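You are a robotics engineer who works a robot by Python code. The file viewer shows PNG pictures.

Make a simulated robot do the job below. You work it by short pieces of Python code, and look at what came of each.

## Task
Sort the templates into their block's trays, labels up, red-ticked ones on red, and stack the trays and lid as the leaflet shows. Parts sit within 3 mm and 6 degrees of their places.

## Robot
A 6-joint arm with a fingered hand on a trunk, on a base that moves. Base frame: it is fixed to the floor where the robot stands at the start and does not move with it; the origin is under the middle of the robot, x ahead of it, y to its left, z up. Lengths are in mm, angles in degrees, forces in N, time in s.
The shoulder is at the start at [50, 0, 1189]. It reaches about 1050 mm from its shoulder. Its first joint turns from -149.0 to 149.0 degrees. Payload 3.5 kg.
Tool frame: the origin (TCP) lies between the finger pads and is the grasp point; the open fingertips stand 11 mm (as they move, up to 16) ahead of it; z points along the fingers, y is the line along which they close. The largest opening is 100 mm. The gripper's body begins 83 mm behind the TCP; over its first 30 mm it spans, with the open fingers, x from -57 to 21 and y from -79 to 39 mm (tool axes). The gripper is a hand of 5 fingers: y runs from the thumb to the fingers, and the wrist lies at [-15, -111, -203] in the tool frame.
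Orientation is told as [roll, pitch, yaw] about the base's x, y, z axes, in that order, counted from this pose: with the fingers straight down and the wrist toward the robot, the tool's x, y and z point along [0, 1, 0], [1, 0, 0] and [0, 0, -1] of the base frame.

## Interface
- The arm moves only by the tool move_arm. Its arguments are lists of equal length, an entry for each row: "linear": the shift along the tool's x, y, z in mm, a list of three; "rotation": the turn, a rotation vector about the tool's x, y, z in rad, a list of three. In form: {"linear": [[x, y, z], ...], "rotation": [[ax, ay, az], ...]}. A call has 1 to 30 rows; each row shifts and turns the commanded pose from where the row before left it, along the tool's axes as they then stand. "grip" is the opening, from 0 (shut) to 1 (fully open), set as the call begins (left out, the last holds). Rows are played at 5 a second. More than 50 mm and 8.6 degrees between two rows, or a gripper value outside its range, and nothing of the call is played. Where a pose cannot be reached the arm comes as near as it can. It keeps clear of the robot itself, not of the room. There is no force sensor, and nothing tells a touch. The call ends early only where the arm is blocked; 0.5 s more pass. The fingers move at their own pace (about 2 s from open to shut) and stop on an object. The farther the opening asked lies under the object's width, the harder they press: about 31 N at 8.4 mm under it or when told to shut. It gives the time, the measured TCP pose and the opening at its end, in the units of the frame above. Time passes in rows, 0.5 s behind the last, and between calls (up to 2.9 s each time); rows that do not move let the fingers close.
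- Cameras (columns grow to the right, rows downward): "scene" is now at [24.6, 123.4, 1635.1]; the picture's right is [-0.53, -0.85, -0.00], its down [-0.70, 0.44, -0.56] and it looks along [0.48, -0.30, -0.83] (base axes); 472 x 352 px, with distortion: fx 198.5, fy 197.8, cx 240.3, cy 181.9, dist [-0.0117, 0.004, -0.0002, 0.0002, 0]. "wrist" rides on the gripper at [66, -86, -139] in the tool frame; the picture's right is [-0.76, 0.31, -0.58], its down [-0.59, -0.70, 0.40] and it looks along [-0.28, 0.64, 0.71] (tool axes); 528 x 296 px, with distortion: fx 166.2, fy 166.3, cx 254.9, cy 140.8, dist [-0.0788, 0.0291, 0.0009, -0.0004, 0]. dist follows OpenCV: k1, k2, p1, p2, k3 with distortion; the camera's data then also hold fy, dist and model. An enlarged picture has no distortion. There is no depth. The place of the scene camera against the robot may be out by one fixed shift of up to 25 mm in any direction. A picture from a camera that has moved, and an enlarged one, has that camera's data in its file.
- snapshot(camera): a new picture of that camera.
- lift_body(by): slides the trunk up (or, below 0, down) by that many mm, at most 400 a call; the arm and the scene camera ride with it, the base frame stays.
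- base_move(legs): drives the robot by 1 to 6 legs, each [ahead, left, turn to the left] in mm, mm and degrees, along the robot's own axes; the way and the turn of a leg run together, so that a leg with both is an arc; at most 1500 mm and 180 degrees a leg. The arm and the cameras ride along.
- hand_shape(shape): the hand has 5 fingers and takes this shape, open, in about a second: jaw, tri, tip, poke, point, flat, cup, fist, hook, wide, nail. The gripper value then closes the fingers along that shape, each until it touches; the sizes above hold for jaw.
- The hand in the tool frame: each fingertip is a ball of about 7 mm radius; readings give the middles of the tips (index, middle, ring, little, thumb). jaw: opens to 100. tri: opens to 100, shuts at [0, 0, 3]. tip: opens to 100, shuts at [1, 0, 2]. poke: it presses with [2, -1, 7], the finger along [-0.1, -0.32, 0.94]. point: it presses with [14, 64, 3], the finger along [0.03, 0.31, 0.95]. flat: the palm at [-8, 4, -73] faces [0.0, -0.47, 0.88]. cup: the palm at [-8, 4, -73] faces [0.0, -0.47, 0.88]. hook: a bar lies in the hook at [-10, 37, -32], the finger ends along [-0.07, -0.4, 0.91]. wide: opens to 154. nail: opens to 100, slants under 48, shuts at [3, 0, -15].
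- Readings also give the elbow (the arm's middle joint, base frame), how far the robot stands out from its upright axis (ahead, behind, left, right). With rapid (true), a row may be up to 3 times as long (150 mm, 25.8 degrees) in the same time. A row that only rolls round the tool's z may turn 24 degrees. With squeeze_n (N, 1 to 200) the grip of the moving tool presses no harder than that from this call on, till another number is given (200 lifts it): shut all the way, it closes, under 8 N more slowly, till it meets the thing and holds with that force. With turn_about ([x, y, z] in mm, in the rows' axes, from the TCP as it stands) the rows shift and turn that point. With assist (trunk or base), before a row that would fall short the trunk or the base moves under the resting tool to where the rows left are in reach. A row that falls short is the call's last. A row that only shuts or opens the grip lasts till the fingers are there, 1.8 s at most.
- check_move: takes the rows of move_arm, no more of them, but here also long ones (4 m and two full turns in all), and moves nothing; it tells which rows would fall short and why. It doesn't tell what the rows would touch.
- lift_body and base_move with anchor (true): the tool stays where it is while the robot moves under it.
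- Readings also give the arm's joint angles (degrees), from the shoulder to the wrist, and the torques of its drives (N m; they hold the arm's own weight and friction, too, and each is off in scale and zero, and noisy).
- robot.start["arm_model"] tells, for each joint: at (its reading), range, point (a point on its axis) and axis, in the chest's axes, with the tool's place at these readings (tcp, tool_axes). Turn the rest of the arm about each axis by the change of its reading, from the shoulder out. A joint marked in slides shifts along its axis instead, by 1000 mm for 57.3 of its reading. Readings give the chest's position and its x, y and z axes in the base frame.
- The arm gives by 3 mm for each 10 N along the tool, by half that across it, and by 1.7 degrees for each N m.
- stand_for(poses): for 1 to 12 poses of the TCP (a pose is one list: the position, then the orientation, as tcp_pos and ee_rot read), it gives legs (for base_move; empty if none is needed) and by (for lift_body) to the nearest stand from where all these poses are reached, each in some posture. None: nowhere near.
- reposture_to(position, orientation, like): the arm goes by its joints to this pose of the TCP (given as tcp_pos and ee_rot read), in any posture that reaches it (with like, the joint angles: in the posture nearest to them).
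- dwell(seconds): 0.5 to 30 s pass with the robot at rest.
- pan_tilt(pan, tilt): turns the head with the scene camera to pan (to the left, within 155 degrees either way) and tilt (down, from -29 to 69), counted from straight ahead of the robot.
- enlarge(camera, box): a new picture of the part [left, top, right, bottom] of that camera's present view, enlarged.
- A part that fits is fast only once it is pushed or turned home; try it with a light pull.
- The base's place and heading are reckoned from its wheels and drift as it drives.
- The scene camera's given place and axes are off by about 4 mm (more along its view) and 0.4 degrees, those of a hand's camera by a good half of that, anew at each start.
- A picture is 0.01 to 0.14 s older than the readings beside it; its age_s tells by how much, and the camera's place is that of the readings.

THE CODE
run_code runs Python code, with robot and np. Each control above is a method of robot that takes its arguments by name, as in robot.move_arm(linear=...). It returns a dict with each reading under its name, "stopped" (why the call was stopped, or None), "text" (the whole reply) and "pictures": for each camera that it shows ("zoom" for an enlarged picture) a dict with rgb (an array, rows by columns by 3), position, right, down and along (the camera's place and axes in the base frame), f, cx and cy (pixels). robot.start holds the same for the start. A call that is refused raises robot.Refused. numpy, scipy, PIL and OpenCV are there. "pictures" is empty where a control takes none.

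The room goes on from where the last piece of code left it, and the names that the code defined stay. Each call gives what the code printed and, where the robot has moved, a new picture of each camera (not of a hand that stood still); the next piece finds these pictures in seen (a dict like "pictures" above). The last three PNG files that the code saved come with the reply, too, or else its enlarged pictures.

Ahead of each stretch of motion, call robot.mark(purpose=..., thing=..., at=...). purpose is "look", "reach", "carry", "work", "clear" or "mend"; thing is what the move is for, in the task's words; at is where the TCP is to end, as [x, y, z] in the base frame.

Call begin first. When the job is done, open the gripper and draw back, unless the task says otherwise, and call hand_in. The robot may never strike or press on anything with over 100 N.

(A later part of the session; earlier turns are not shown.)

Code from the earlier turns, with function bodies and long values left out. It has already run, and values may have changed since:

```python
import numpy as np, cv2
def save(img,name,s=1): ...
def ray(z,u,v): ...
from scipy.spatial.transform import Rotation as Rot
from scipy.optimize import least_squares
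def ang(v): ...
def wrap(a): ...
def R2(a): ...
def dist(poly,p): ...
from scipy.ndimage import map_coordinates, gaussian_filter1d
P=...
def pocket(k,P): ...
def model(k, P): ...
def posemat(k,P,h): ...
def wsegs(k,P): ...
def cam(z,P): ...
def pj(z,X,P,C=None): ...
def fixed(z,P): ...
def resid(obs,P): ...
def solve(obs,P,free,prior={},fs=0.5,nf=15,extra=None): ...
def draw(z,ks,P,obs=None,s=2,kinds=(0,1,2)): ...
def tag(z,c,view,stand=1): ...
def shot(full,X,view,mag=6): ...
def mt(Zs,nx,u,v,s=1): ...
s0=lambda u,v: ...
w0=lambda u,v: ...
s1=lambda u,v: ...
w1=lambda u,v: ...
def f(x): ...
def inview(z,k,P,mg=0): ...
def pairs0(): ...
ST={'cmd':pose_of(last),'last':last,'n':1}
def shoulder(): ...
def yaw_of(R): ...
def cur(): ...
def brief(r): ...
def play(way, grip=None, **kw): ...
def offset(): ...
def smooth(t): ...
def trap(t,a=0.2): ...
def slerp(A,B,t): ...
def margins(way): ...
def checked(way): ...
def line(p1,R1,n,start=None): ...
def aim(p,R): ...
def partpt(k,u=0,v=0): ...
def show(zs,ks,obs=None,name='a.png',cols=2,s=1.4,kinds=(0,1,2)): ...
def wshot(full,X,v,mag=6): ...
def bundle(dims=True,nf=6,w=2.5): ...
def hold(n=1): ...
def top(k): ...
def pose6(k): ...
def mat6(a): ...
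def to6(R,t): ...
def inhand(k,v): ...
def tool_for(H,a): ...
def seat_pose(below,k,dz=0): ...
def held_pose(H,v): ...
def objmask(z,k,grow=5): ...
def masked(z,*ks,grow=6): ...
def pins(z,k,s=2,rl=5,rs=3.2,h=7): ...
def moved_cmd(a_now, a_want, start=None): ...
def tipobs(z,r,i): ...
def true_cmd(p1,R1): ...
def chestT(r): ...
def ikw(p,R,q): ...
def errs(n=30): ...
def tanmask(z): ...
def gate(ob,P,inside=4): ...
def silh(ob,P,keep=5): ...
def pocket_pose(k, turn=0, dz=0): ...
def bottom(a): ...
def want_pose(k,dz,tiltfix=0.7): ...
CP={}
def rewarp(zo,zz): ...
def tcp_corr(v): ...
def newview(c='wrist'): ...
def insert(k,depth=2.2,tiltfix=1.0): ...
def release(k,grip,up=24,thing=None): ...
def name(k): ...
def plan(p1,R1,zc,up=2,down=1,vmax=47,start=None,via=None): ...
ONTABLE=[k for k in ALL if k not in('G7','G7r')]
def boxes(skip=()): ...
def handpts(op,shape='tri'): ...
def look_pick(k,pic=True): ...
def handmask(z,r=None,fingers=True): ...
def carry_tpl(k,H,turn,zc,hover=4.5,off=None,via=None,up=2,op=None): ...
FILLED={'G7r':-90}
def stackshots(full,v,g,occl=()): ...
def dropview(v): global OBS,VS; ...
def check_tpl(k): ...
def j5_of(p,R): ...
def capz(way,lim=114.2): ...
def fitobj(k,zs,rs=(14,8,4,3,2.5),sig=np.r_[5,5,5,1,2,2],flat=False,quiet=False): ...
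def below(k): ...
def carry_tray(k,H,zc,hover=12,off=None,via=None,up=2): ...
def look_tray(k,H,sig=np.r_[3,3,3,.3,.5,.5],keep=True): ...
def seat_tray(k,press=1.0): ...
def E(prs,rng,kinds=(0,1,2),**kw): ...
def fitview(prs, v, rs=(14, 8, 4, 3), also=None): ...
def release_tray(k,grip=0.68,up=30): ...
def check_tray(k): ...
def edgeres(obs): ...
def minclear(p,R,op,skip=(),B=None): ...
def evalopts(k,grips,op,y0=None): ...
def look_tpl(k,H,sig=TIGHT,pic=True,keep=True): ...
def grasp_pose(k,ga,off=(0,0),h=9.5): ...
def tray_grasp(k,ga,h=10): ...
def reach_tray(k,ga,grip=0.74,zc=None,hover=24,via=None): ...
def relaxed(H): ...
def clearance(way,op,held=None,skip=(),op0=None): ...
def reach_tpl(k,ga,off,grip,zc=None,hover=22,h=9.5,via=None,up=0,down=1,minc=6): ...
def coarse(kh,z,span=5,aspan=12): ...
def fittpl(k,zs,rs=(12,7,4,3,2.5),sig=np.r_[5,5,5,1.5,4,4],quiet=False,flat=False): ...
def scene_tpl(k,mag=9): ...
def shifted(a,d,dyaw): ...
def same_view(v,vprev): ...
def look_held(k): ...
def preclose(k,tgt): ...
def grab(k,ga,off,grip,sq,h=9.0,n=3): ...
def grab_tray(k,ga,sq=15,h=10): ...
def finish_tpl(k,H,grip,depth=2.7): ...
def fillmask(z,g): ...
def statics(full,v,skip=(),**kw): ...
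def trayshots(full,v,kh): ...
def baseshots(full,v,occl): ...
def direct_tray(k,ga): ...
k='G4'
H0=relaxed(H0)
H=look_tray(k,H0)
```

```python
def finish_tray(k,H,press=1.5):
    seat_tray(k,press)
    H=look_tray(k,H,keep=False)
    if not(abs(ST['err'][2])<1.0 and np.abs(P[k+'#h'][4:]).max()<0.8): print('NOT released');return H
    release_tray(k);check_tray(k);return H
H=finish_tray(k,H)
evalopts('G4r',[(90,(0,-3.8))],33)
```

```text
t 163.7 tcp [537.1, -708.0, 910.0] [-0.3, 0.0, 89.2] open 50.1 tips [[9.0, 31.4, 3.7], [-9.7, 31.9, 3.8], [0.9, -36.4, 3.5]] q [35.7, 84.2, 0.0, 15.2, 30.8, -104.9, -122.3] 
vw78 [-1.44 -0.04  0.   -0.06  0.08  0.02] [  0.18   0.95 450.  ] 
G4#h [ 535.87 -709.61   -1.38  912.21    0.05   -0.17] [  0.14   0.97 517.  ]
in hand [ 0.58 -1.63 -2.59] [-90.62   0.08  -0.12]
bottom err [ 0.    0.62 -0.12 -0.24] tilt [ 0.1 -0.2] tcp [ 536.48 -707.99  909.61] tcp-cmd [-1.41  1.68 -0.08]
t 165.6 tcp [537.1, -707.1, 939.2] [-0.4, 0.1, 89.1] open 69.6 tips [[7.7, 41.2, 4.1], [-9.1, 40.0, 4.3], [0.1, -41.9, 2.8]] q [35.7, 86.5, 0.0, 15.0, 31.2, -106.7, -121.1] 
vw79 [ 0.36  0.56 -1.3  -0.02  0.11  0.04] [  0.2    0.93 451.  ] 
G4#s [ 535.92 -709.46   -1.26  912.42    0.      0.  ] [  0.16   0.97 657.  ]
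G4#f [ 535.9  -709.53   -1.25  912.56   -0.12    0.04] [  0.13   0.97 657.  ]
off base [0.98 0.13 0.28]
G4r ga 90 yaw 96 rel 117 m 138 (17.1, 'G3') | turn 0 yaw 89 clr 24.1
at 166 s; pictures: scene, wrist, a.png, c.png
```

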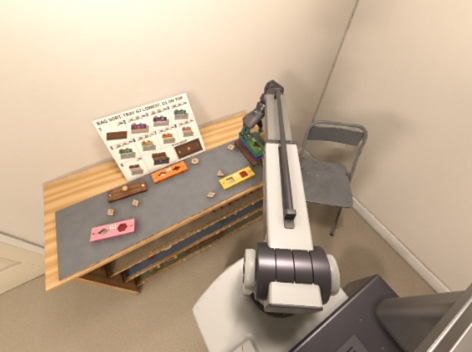

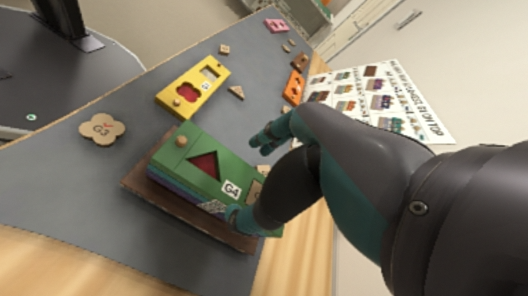

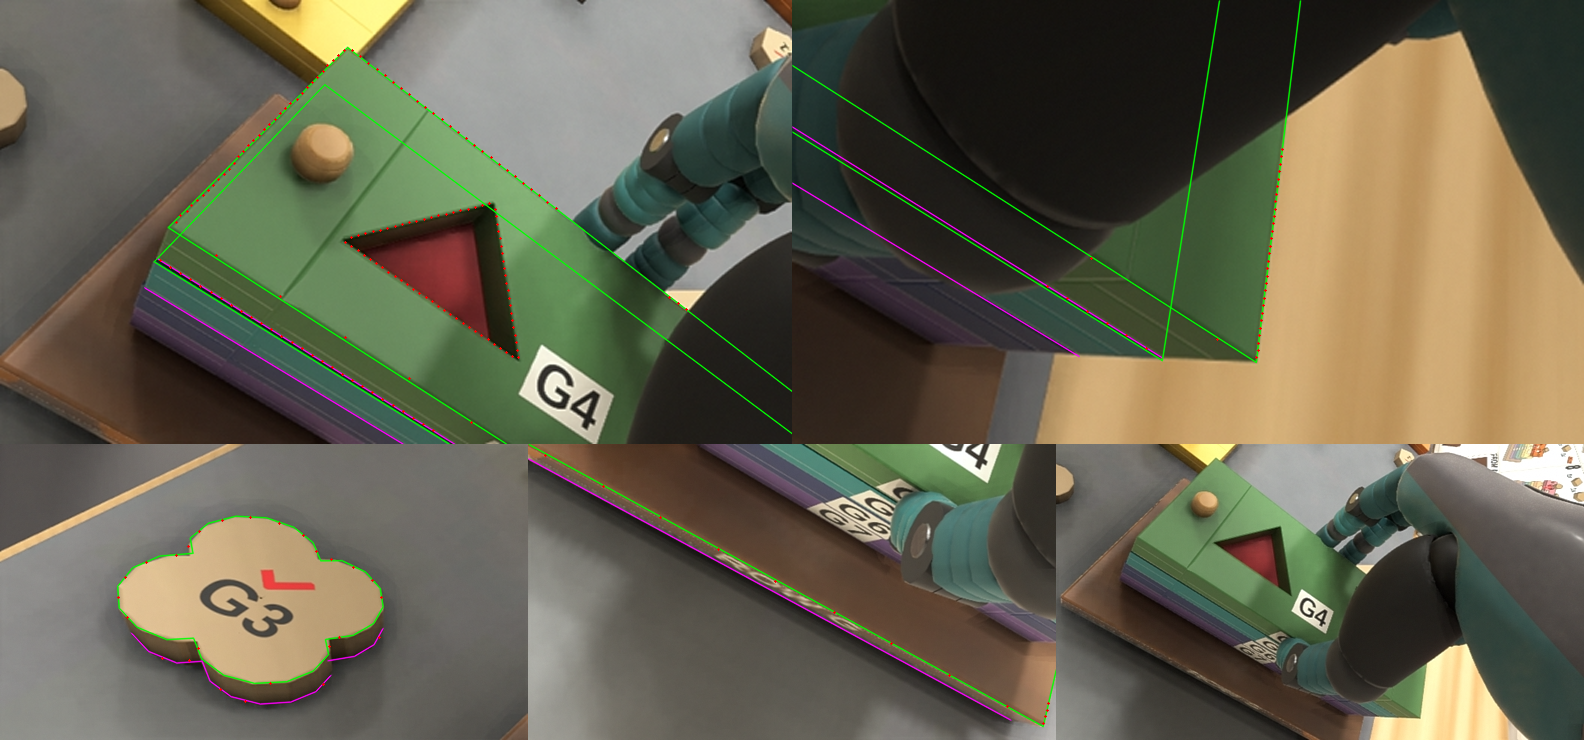

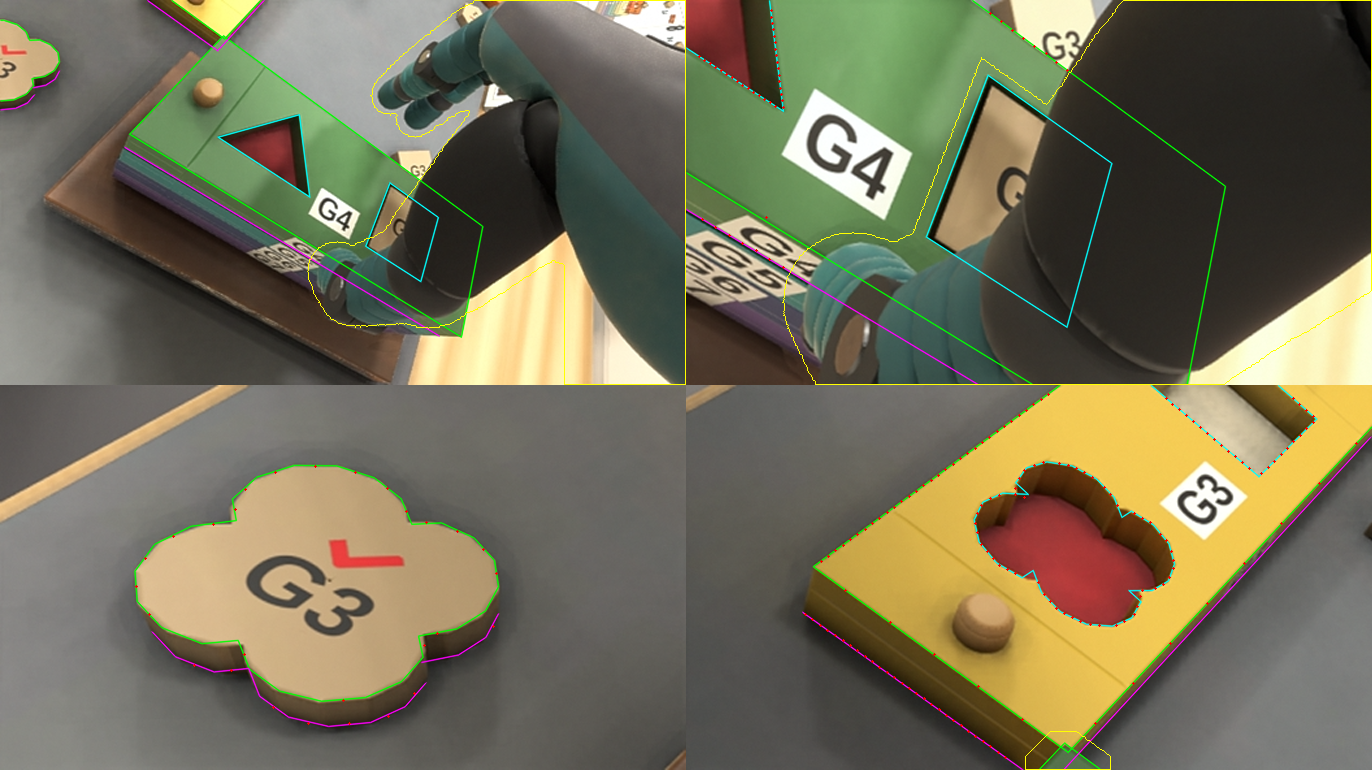

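```python
k='G4r';reach_tpl(k,90,(0,-5),0.33,h=9.4)
H0=grab(k,90,(0,-5),None,6,h=9.5)
```

```text
rows 9 reach 612..736 j5 107.0 rel 125 | every row is in reach
clear 19G4#s 19G4#s 19G4#s . . . . 24G4r 16G4r
t 167.9 tcp [482.8, -490.1, 864.7] [0.0, 0.1, 95.4] open 34.0 tips [[8.1, 23.3, 3.2], [-9.2, 24.6, 3.3], [-1.1, -24.1, 1.9]] q [20.8, 78.6, 0.0, 7.6, 32.8, -95.8, -117.7] 
vw80 [-0.04 -0.56 -1.33 -0.03  0.08 -0.01] [  0.1    0.96 562.  ] 
G4r [ 484.7  -486.21    5.96] moved [0.12 0.12 0.08] tcp-cmd [-1.35  1.9  -0.13]
t 169.0 tcp [486.2, -490.6, 843.1] [0.1, 0.0, 96.3] open 34.0 tips [[8.1, 23.3, 3.2], [-9.2, 24.6, 3.3], [-1.1, -24.1, 1.9]] q [20.7, 76.7, 0.0, 8.1, 32.6, -94.8, -119.2] 
vw81 [ 0.31 -0.56 -0.06  0.01  0.04 -0.06] [  0.13   0.97 526.  ] 
grasp err [ 0.02 -0.51  0.22]
t 170.3 tcp [485.7, -490.5, 842.9] [0.1, 0.0, 96.3] open 17.1 tips [[9.4, 14.3, 4.6], [-8.9, 14.4, 3.1], [1.3, -16.9, 1.9]] q [20.7, 76.7, 0.0, 8.1, 32.6, -94.7, -119.2] 
vw82 [-0.9  -1.12 -1.35 -0.05  0.04  0.03] [  0.16   0.97 490.  ] 
vs before [-0.38  0.13 -0.03]
coarse [ 0.3 -2.  -1. ]
G4r#h flat [ 485.08 -488.26    5.66  840.54    0.      0.  ] [  0.24   0.93 112.  ]
in hand [-0.22  2.94  2.46] [-90.66  -0.18   0.04]
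G4r#f free [ 484.99 -488.5     5.43  840.89   -0.33   -0.2 ] [  0.07   0.89 112.  ]
moved [ 0.37 -2.04 -0.3   0.    0.    0.  ] tcp [ 485.19 -491.2   843.01]
at 170 s; pictures: scene, wrist, a.png
```

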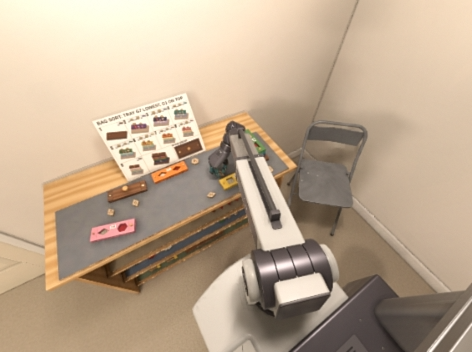

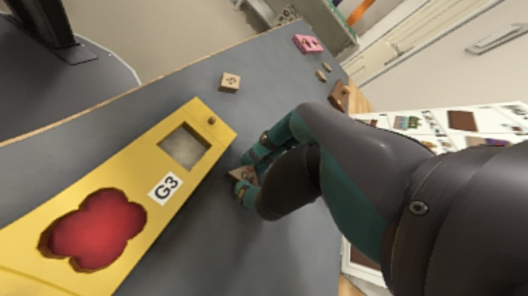

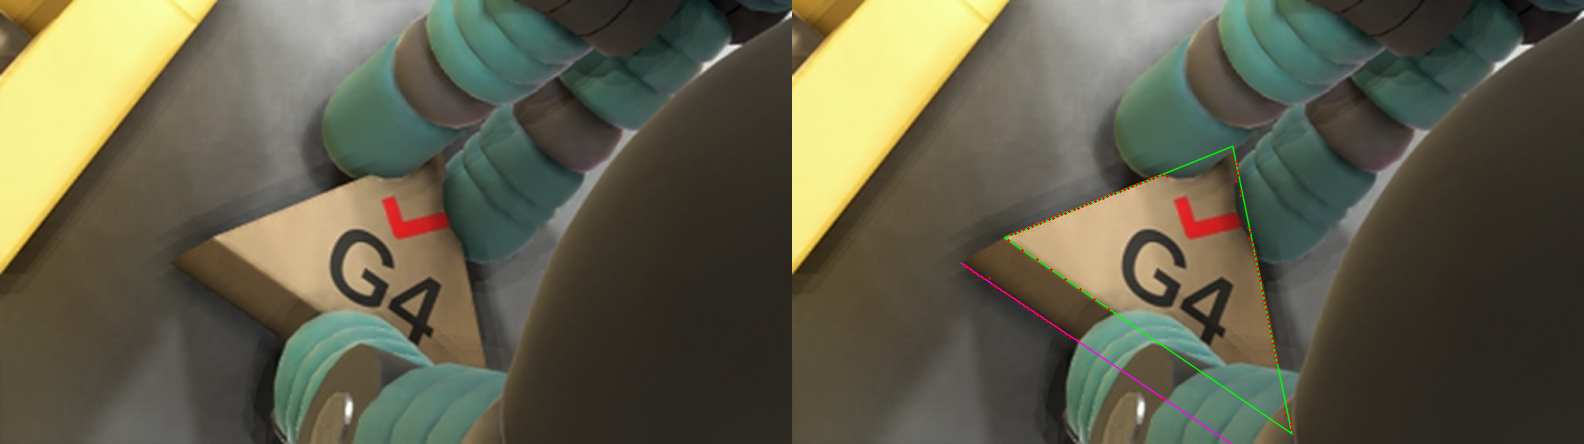

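```python
def both_tpl(k):
    zs_,obs_=scene_tpl(k);kh=k+'#h';kb=k+'#b';P[kb]=P[kh].copy()
    zw=wshot(CP[ST['v']],partpt(kh),ST['v'],6);zw['tmask']=handmask(zw,fingers=False)
    o2=fittpl(kb,[zw,zs_,zs_],rs=(4,3,3),sig=np.r_[3,3,3,2,5,5]);w=pocket_pose(k,ST['turn'])
    print('both views: bottom err',np.r_[bottom(P[kb])-bottom(w),wrap(P[kb][2]-w[2])].round(2),'scene pts',len(o2[1][2]))
    a=draw(zs_,[kb,k[:2]+'#s'],P,o2+obs_,s=3);c=a.shape;save(np.hstack([a[c[0]//2-250:c[0]//2+250,c[1]//2-300:c[1]//2+300],draw(zw,[kb,k[:2]+'#s'],P,o2,s=2)[40:540,200:850]]),'b.png')
carry_tpl(k,H0,0,946,up=2,hover=5,off=[-1.2,1.7,-0.3])
H=look_tpl(k,H0);both_tpl(k)
```

```text
rows 10 reach 614..716 j5 108.2 rel 127 | every row is in reach
clear 19G3 21G3 . . . . 25G4#s 15G4#spin 9G4#s 5G4#s
yaw 96 -> 89
t 172.6 tcp [499.4, -709.2, 932.2] [0.5, -0.3, 89.1] open 16.1 tips [[6.9, 13.8, 3.8], [-8.6, 13.3, 3.4], [-0.2, -16.7, 2.5]] q [37.6, 85.5, 0.0, 13.5, 30.5, -107.7, -122.8] 
vw83 [ 1.13  0.25 -1.17 -0.05  0.07  0.2 ] [   0.24    0.95 1037.  ] [ 0.08 -0.19  0.  ]
G4r#h free [ 498.93 -707.2    -1.11  928.08    0.38    0.28] [  0.09   0.85 101.  ]
in hand [-0.54  2.27  2.46] [-90.31  -0.18   0.02]
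free fit diff [-0.13 -0.2  -0.12  0.23  1.66 -0.63]
bottom err [-0.25 -1.28  4.8   0.15] tilt [0.4 0.3] tcp [ 498.37 -709.48  930.53] tcp-cmd [-1.63  0.81 -0.51]
vs84 [-0.02  0.07  0.01  0.01  0.02  0.04] [  0.12   0.96 148.  ] 
G4r#b free [ 498.95 -707.14   -1.22  927.87    1.95   -0.72] [  0.11   0.87 166.  ]
both views: bottom err [-0.04 -0.92  4.6   0.04] scene pts 33
at 173 s; pictures: scene, wrist, a.png, b.png
```

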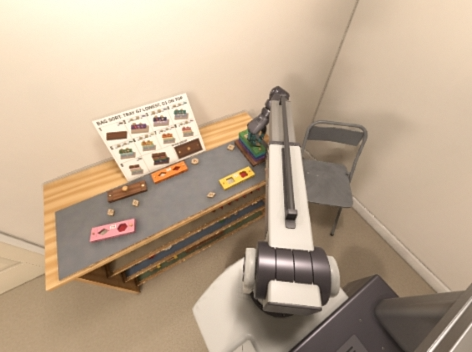

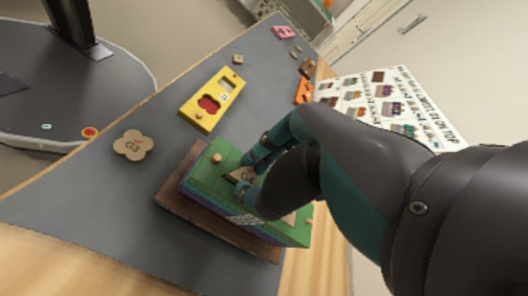

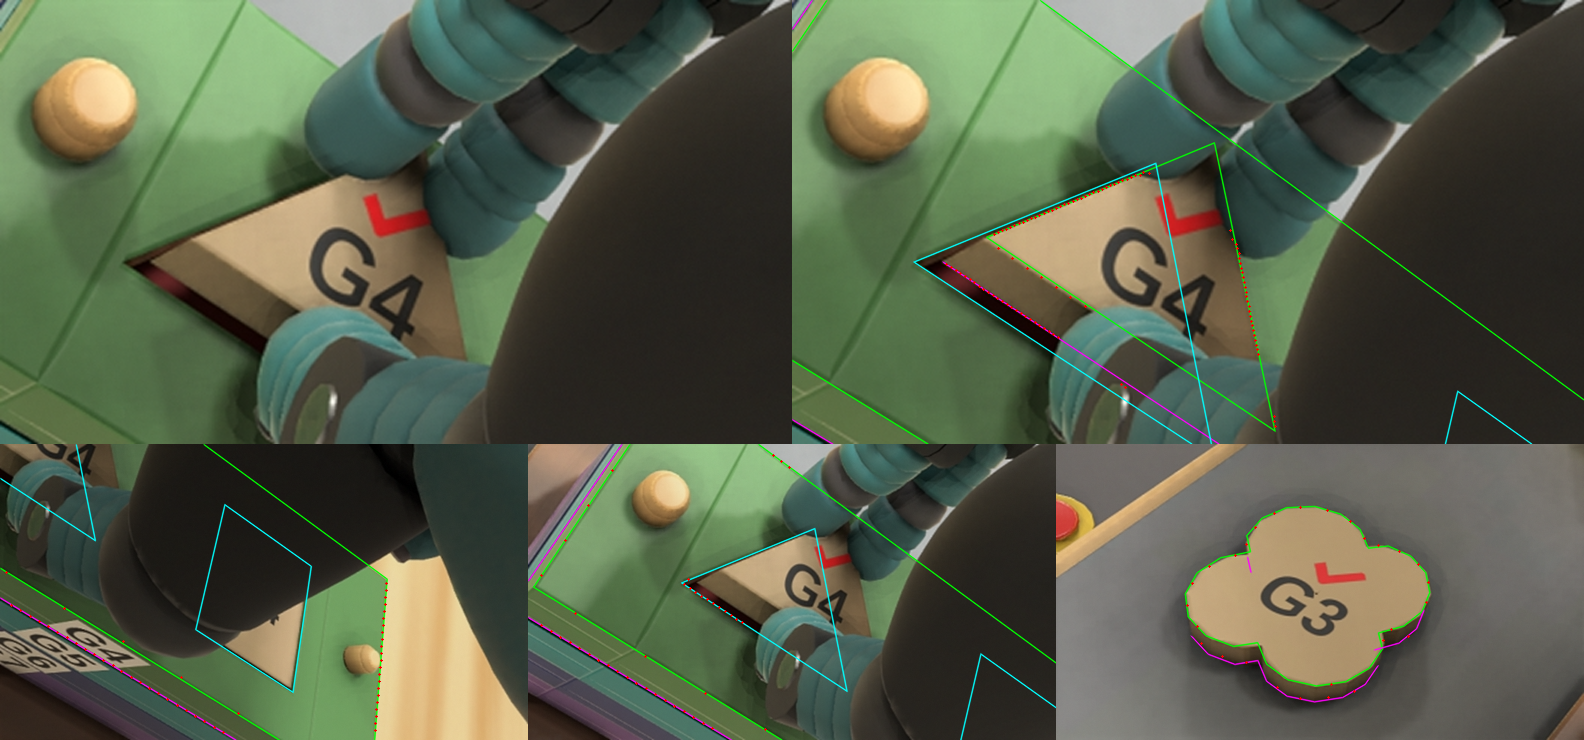

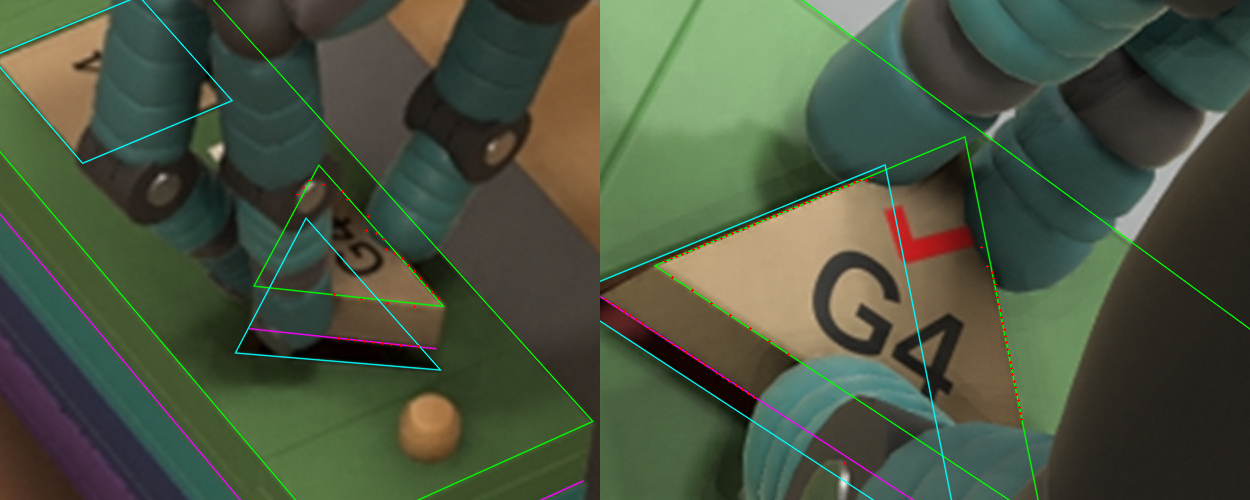

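```python
def insert(k,depth=2.2,tiltfix=0.0):
    a=P[k+'#h'];h=ST['err'][2]
    c1=moved_cmd(a,want_pose(k,min(h,max(2.2,h-1.5)),tiltfix));c2=moved_cmd(a,want_pose(k,-depth,tiltfix))
    play([c1,c1]+line(*c2,2,start=c1))
def finish_tpl(k,H,grip,depth=None):
    depth=depth or H[1][2]+P['t'][0]-11.3+0.9
    insert(k,depth)
    H2=look_tpl(k,H,keep=False);e=ST['err'];gap=tcp_corr(ST['v'])[0][2]-P[k[:2]+'#s'][3];print('tcp over tray',round(gap,2))
    ok=e[2]<-0.7 and np.abs(e[:2]).max()<1.0 and abs(e[3])<2.5 and np.abs(H2[1]-H[1]).max()<0.9
    if not ok: print('NOT released');return H2
    release(k,grip);check_tpl(k);return H2
P[k+'#h'][:2]+=0.6*(bottom(P[k+'#b'])-bottom(P[k+'#h']))[:2]
H=finish_tpl(k,H,0.33)
```

```text
t 173.9 tcp [498.9, -706.2, 925.6] [0.3, -0.3, 89.1] open 16.4 tips [[6.9, 13.8, 3.8], [-9.1, 12.1, 3.3], [-0.4, -18.2, 2.1]] q [37.4, 85.0, 0.0, 13.5, 30.5, -107.1, -123.0] 
vw85 [ 0.95  1.16 -0.11 -0.09  0.02  0.07] [  0.24   0.94 982.  ] [-0.04 -0.04  0.02]
G4r#h free [ 498.42 -706.2    -0.76  921.78    0.37    0.14] [ 0.06  0.91 56.  ]
in hand [0.12 1.38 2.45] [-89.98  -0.18   0.02]
free fit diff [ 0.1   0.15 -0.01 -0.24  0.56  0.3 ]
bottom err [-0.69 -0.23 -1.49  0.47] tilt [0.4 0.1] tcp [ 498.53 -707.6   924.23] tcp-cmd [-1.6   1.62  0.91]
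tcp over tray 11.81
t 175.8 tcp [499.1, -706.1, 948.0] [0.3, -0.4, 89.1] open 34.1 tips [[9.5, 23.5, 4.2], [-9.4, 23.6, 3.3], [0.2, -25.2, 2.8]] q [37.4, 86.9, 0.0, 13.4, 30.7, -108.7, -121.9] 
vw86 [-0.11  0.25 -0.19  0.01 -0.05 -0.01] [  0.14   0.97 728.  ] [ 0.17 -0.   -0.04]
at 176 s; pictures: scene, wrist, a.png, c.png
```

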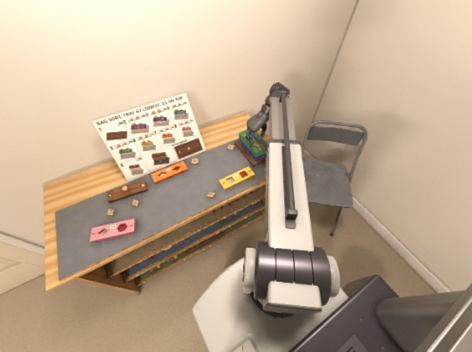

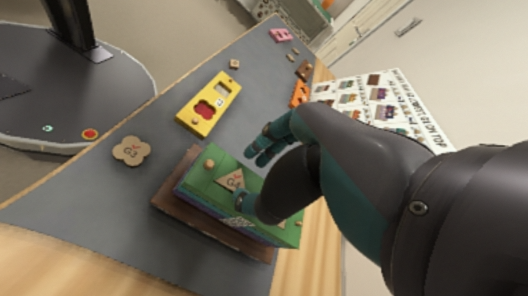

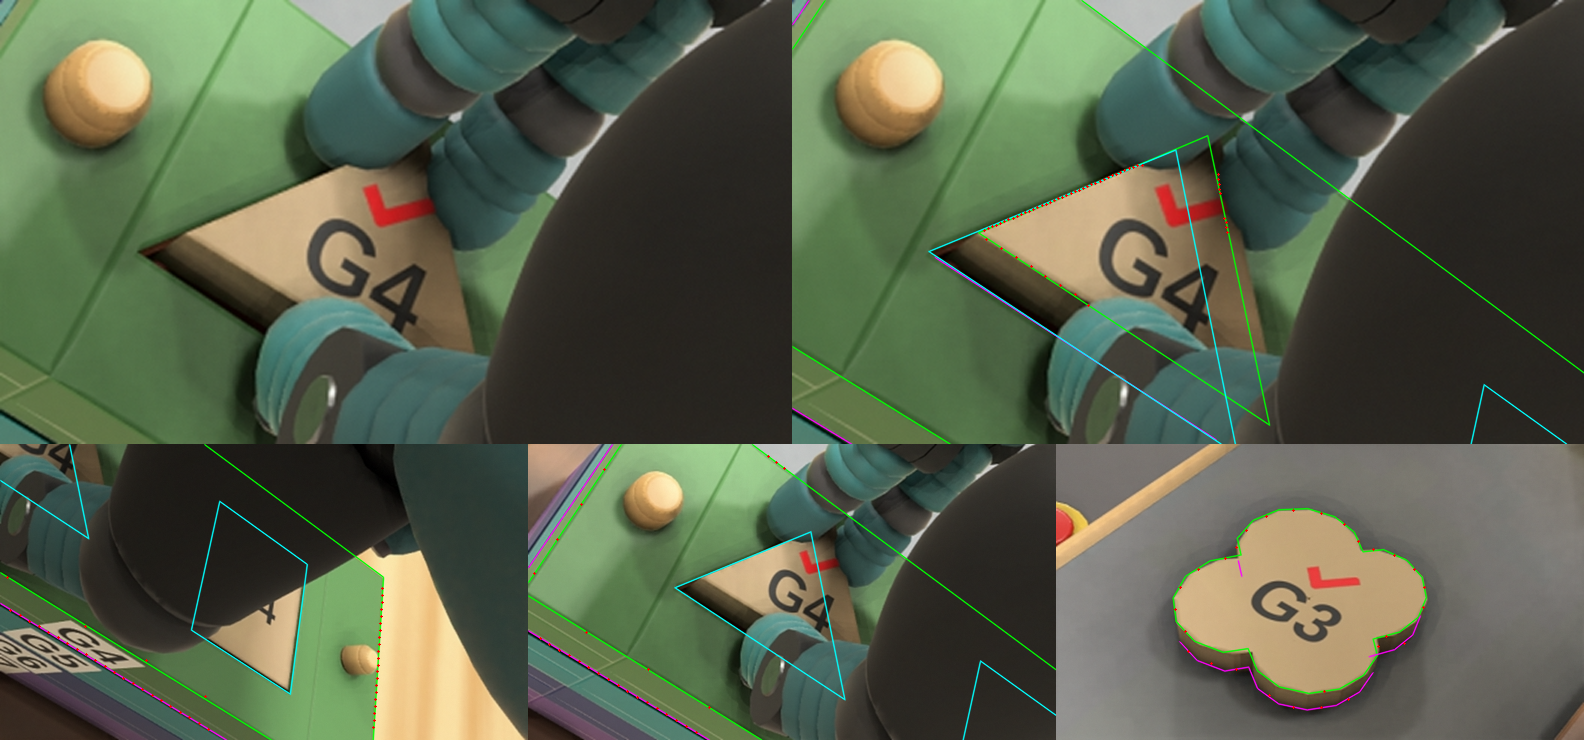

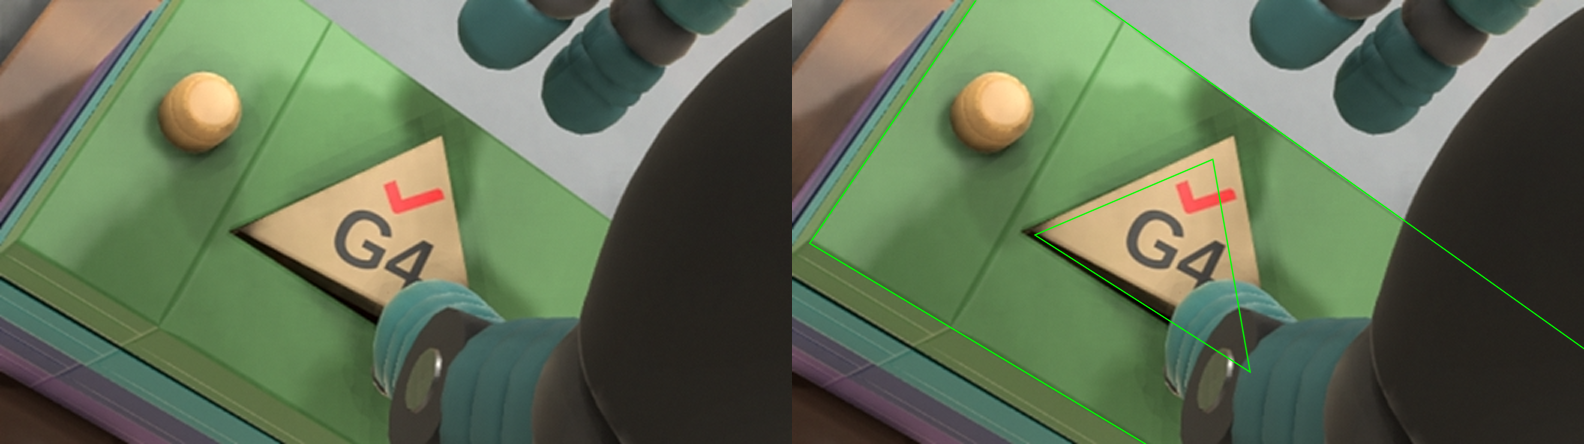

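```python
v=ST['v'];full=CP[v];kh='G4r#h'
P[kh]=pocket_pose(k,0,-6.5);P[kh][4:]=[6,-10]
FILLED.pop('G4r')
zw=wshot(full,partpt(kh),v,6);zw['tmask']=handmask(zw,fingers=False)
zs_,obs_=scene_tpl(k,10)
save(np.hstack([cv2.resize(zs_['rgb'][100:260,150:330],None,fx=4,fy=4,interpolation=cv2.INTER_CUBIC),draw(zs_,[kh,'G4#s'],P,s=4)[400:1040,600:1320]]),'a.png')
save(draw(zw,[kh,'G4#s'],P,s=2.5),'b.png')
```

```text
vs87 [0.12 0.04 0.   0.01 0.02 0.06] [  0.15   0.97 159.  ]
at 176 s; pictures: a.png, b.png
```

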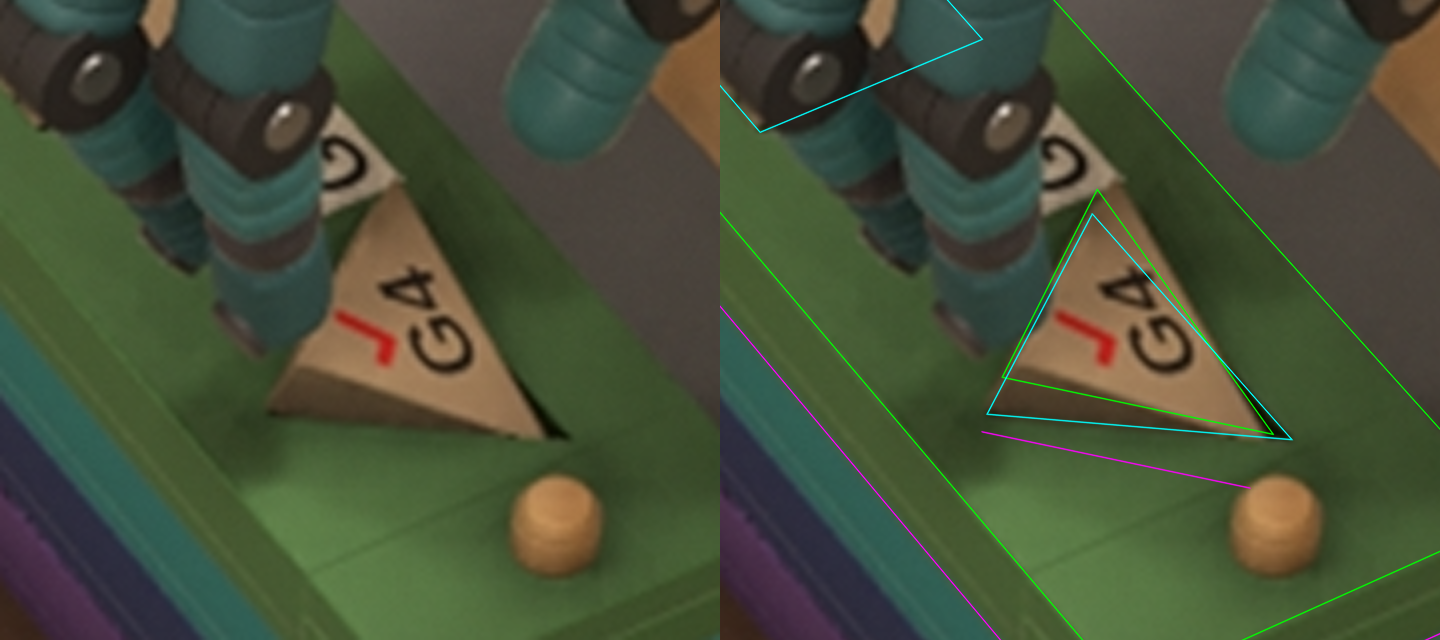

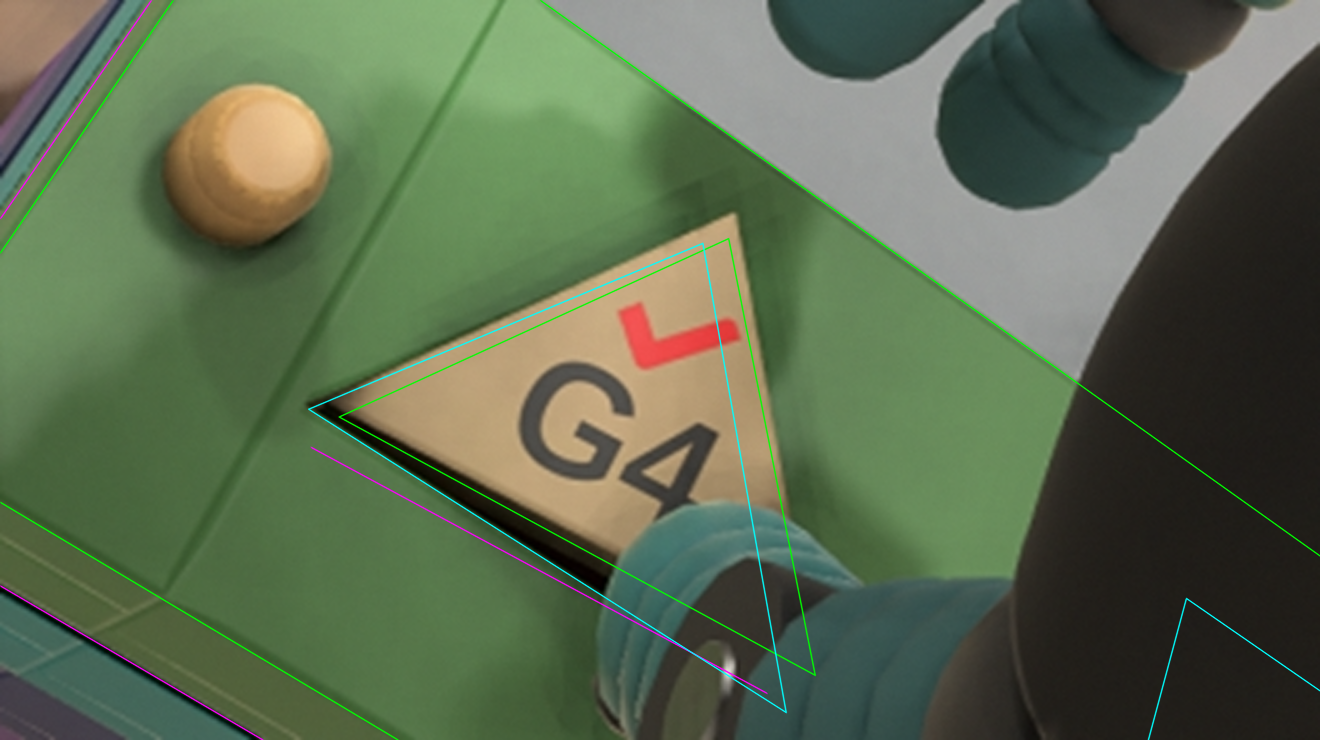

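```python
S,K,h=model('G4r',P);Vt=S[K==0][:,0];Vb=S[K==1][:,0]
sc=lambda u,v_:(zs_,np.array([150+(u+.5)/4-.5,100+(v_+.5)/4-.5]));wr=lambda u,v_:(zw,np.array([(u+.5)/2.5-.5,(v_+.5)/2.5-.5]))
pts=[(Vt[1],sc(299,365)),(Vt[2],sc(548,438)),(Vt[0],sc(401,180)),(Vt[1],wr(737,212)),(Vt[2],wr(342,403))]
def f(a): R,t=mat6(a);return np.concatenate([pj(z_,R@X+t,P)-u for X,(z_,u) in pts])
s=least_squares(f,P[kh]);P[kh]=s.x;print(s.x.round(2),s.fun.round(1))
o2=fittpl(kh,[zw,zs_,zs_],rs=(3,2.5),sig=np.r_[3,3,3,2,5,5])
Rt,tt_=mat6(P['G4#s']);S,K=wsegs(kh,P);L=(S[:,0]-tt_)@Rt
print('top',L[K==0].round(1));print('bottom',L[K==1].round(1));pk=pocket('G4r',P);print('pocket',pk.round(1))
print('outside by',[round(dist(pk,x),2) for x in L])
save(np.hstack([draw(zs_,[kh,'G4#s'],P,o2,s=4)[400:1040,600:1320],draw(zw,[kh,'G4#s'],P,o2,s=2.5)[100:740,250:950]]),'a.png')
```

```text
[ 497.81 -705.7    -2.34  920.01    9.61  -15.89] [-2.1 -1.   1.1  0.1 -3.4 -2.   0.9  0.5 -2.7 -0.4]
G4r#h free [ 497.16 -706.04   -3.51  919.92   12.28  -17.98] [  0.08   0.89 206.  ]
top [[-18.6 -11.7  10.6]
 [-39.4  16.4  10.6]
 [-58.7 -10.   -1.8]]
bottom [[-15.3  -9.3   0.5]
 [-36.2  18.8   0.5]
 [-55.5  -7.7 -11.9]]
pocket [[-14.  -12. ]
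 [-36.9  18.6]
 [-59.9 -12. ]]
outside by [-0.31, 0.69, 0.18, 0.53, 0.71, -0.97]
at 176 s; pictures: a.png
```

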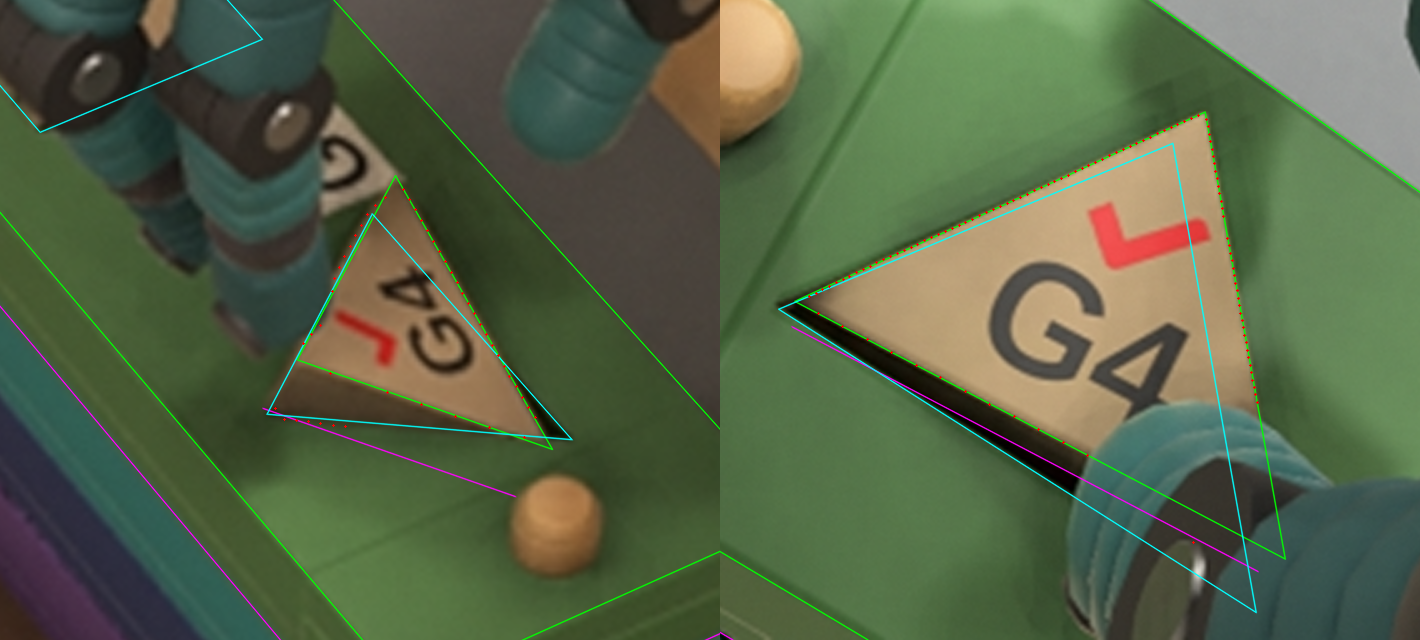

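```python
def tip_seen(i):
    v=ST['v'];p,R=tcp_corr(v);t0=np.array(ST['last']['fingertips'][i]);z=wshot(CP[v],p+R@t0,v,6);X=p+R@t0;C=cam(z,P);u=pj(z,X,P);w=np.linalg.norm(X-C[0]);rp=6.85*z['f']/w
    a0=ang(u-pj(z,X+R@[0,3,-12],P));fl=z['rgb'].astype(np.float32);pts=[]
    for a in a0+np.linspace(-70,70,31):
        ts=np.arange(rp-11,rp+11,0.5);G=u+ts[:,None]*(R2(a)@[1,0]);pr=np.stack([map_coordinates(fl[...,c],[G[:,1],G[:,0]],order=1,mode='nearest') for c in range(3)],-1)
        pts.append(G[np.linalg.norm(gaussian_filter1d(pr,1.4,axis=0,order=1),axis=1).argmax()])
    s=least_squares(lambda x:np.linalg.norm(np.array(pts)-x,axis=1)-rp,u,loss='soft_l1',f_scale=0.5)
    o,d=ray(fixed(z,P),*s.x);o=R.T@(o-p);d=R.T@d;t=o+d*(3.8-o[2])/d[2];print('tip',t.round(1),'read',t0);return t
tip=tip_seen(0)
p,R=tcp_corr(v);cpt=np.array([-22.5,7.2,9.1]);dirp=np.array([-0.66,-0.75,0])
def tcp_for(c): return tt_+Rt@c-R@tip
pa=true_cmd(tcp_for(cpt-3.5*dirp+[0,0,14]),R);pb=true_cmd(tcp_for(cpt-3.5*dirp),R);pc=true_cmd(tcp_for(cpt+2.0*dirp),R)
robot.mark(purpose='mend',thing='red-ticked template G4 (resting on the pocket rim)',at=tcp_for(cpt+2*dirp).round(1).tolist())
play(line(*pa,2)+line(*pb,2,start=pa)+line(*pc,3,start=pb))
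def look_mend(k):
    full,v=newview();g=k[:2]+'#s';st=stackshots(full,v,g,(k+'#h',))+statics(full,v,skip=(g,),n=3);fitview(st,v,rs=(8,4,3),also=g)
    zw=wshot(full,partpt(k+'#h'),v,5);fs_,vs_=newview('scene');z=shot(fs_,partpt(k+'#h'),vs_,12)
    save(np.hstack([cv2.resize(zw['rgb'],None,fx=1.7,fy=1.7,interpolation=cv2.INTER_CUBIC),cv2.resize(z['rgb'][50:301,80:392],None,fx=503/251,fy=503/251,interpolation=cv2.INTER_CUBIC)]),'c.png')
    p,R=tcp_corr(v);Rt,t=mat6(P[g]);print('index in tray frame',((p+R@tip-t)@Rt).round(1))
look_mend(k)
```

```text
tip [ 7.9 24.5  3.8] read [ 9.5 23.5  4.2]
t 177.5 tcp [521.6, -727.8, 925.7] [0.3, -0.4, 89.1] open 33.8 tips [[9.5, 23.5, 4.2], [-9.4, 23.6, 3.3], [0.1, -24.1, 3.2]] q [37.7, 85.3, 0.0, 15.2, 30.4, -107.4, -123.1] 
vw88 [ 0.19 -0.47 -0.06 -0.03  0.06  0.01] [  0.18   0.94 606.  ] [-0.23  0.09 -0.01]
index in tray frame [-23.1   5.5   8.7]
at 178 s; pictures: scene, wrist, c.png
```

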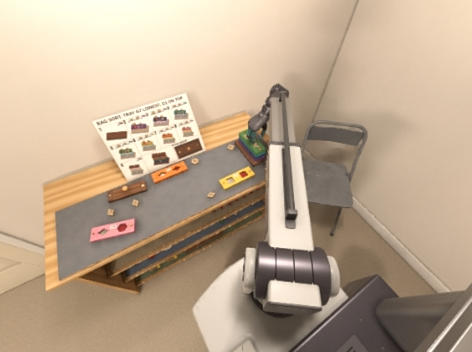

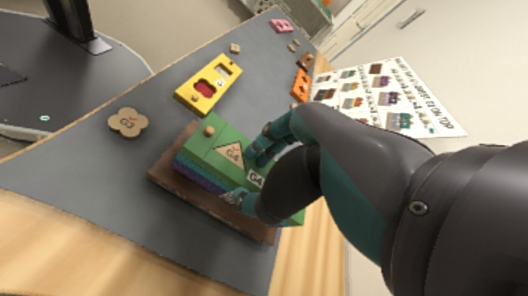

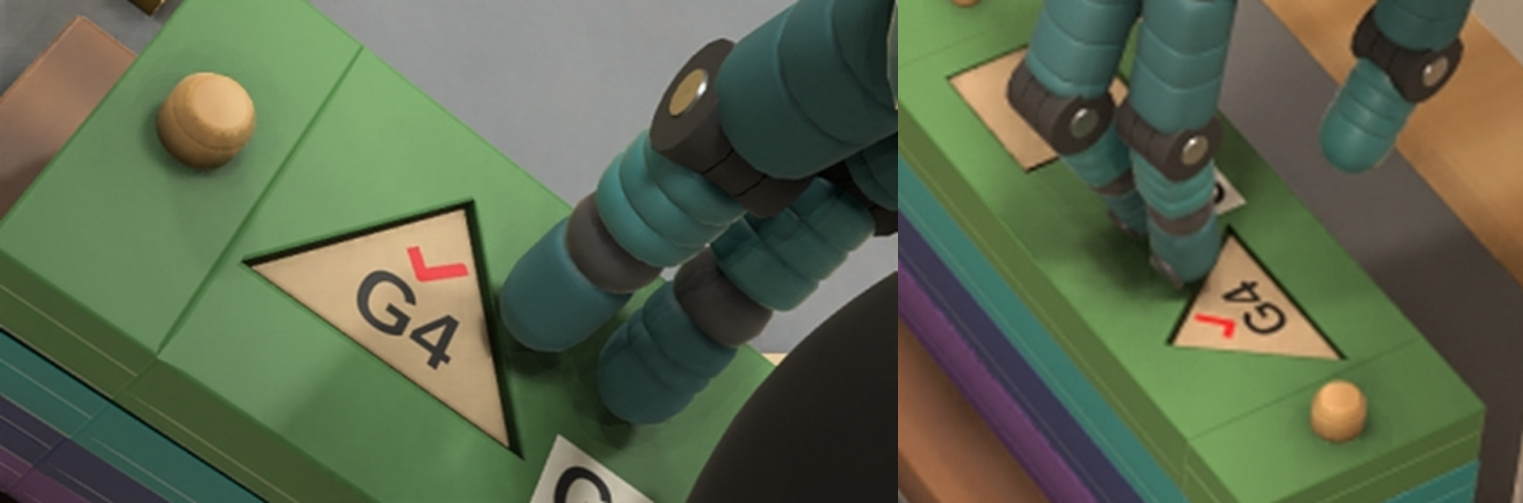

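```python
FILLED['G4r']=0
robot.mark(purpose='clear',thing='red-ticked template G4',at=(cur()[0]+[0,0,30]).round(1).tolist())
c,C=ST['cmd'];play(line(c+[0,0,30],C,2))
r0=ST['last']
robot.mark(purpose='reach',thing='tray G3 and its templates (stand further back)',at=(cur()[0]+[-105,0,0]).round(1).tolist())
r=robot.base_move(legs=[[-105,0,0]]);print(r['text']);ST['last']=r
print(r0['chest position'],r0['chest axes'],r0['robot x, y, heading'])
```

```text
t 178.3 tcp [520.4, -727.3, 954.6] [0.3, -0.3, 89.2] open 33.8 tips [[9.5, 23.5, 4.2], [-9.4, 23.6, 3.3], [0.1, -24.1, 3.2]] q [37.7, 87.6, 0.0, 15.1, 30.8, -109.4, -121.8] 
time_s: 179.8
tcp_pos: [415.8, -730.6, 954.4]
ee_rot: [0.3, -0.3, 89.2]
opening: 33.8
shape: tri
fingertips: [[9.5, 23.5, 4.2], [-9.4, 23.6, 3.3], [-23.1, -17.4, -40.7], [-33.0, -15.7, -49.0], [0.1, -24.1, 3.2]]
joint angles: [37.7, 87.6, 0.0, 15.1, 30.8, -109.4, -121.8]
joint torques: [-0.36, 19.68, -1.14, -0.81, 0.54, -0.5, -0.24]
elbow: [348.9, -777.6, 1162.3]
trunk travel left (down, up): [-684.0, 26.0]
robot x, y, heading: [-208.9, -384.2, 0.1]
stands out: [689.0, 314.0, 310.0, 518.0]
chest position: [-207.7, -387.7, 1188.2]
chest axes: [[1.0, 0.0012, 0.0009], [-0.0012, 1.0, 0.0003], [-0.0009, -0.0003, 1.0]]
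head pan, tilt: [-32.0, 56.0]
[-103.0, -387.0, 1189.2] [[1.0, 0.002, 0.0006], [-0.002, 1.0, 0.0003], [-0.0006, -0.0003, 1.0]] [-100.5, -388.3, 0.2]
at 180 s; pictures: scene, wrist
```

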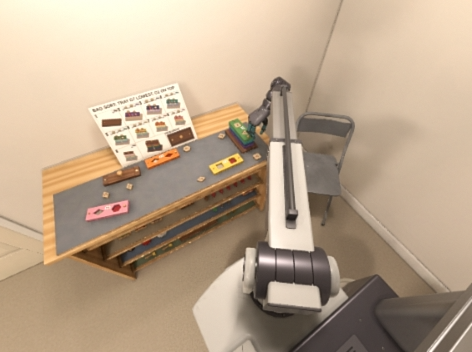

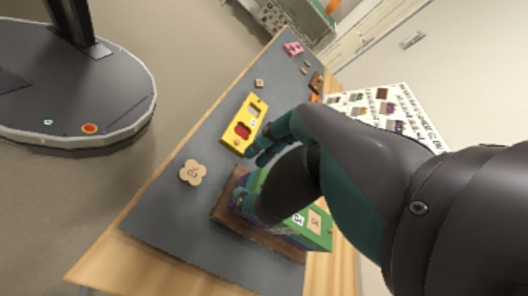

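```python
dy=np.degrees(r['chest axes'][0][1]-r0['chest axes'][0][1]);Q=Rot.from_euler('z',dy,degrees=True).as_matrix()
ca,cb=np.r_[r0['chest position'][:2],0],np.r_[r['chest position'][:2],0]
ST['cmd']=(cb+Q@(ST['cmd'][0]-ca),Q@ST['cmd'][1]);ST['lo']=None
fs_,vs_=newview('scene')
prs=[(shot(fs_,partpt(k_),vs_,6),k_) for k_ in ONTABLE if k_!='base']
for rng in(8,5,3,2.5):
    ob=E(prs,rng,step=5,kinds=(0,2) if rng>4 else(0,1,2));res=solve(ob,P,[vs_],prior={vs_:(0,np.r_[5,5,.3,.03,.03,.3])},fs=max(.5,rng/5))
print(P[vs_].round(2),res)
# the map point that the camera's own data would give for each part
A_=np.array([partpt(k_) for k_ in ONTABLE]);z_=prs[0][0];Q0=dict(P);Q0[vs_]=np.zeros(6)
c1_,R1c=cam(z_,P);c0_,R0c=cam(z_,Q0);B_=(A_-c1_)@R1c@R0c.T+c0_;print((B_-A_).round(1))
show([p_[0] for p_ in prs if p_[1] in('G1','G2','G3','G3w')],ONTABLE,ob,s=1.3)
```

```text
[-0.49 -0.12 -0.22 -0.02  0.01  0.09] (np.float64(0.17804212951649498), np.float64(0.9699792960662525), 966)
[[ 1.2 -0.7  0.5]
 [ 1.  -0.7  0.5]
 [ 0.5 -0.8  0.4]
 [ 0.2 -0.8  0.4]
 [ 0.6 -0.5  0.4]
 [ 0.1 -0.5  0.3]
 [ 0.3 -0.5  0.4]
 [ 0.7 -0.9  0.5]
 [ 1.2 -0.6  0.5]
 [ 1.  -0.8  0.5]
 [ 0.1 -0.7  0.3]]
at 180 s; pictures: a.png
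```

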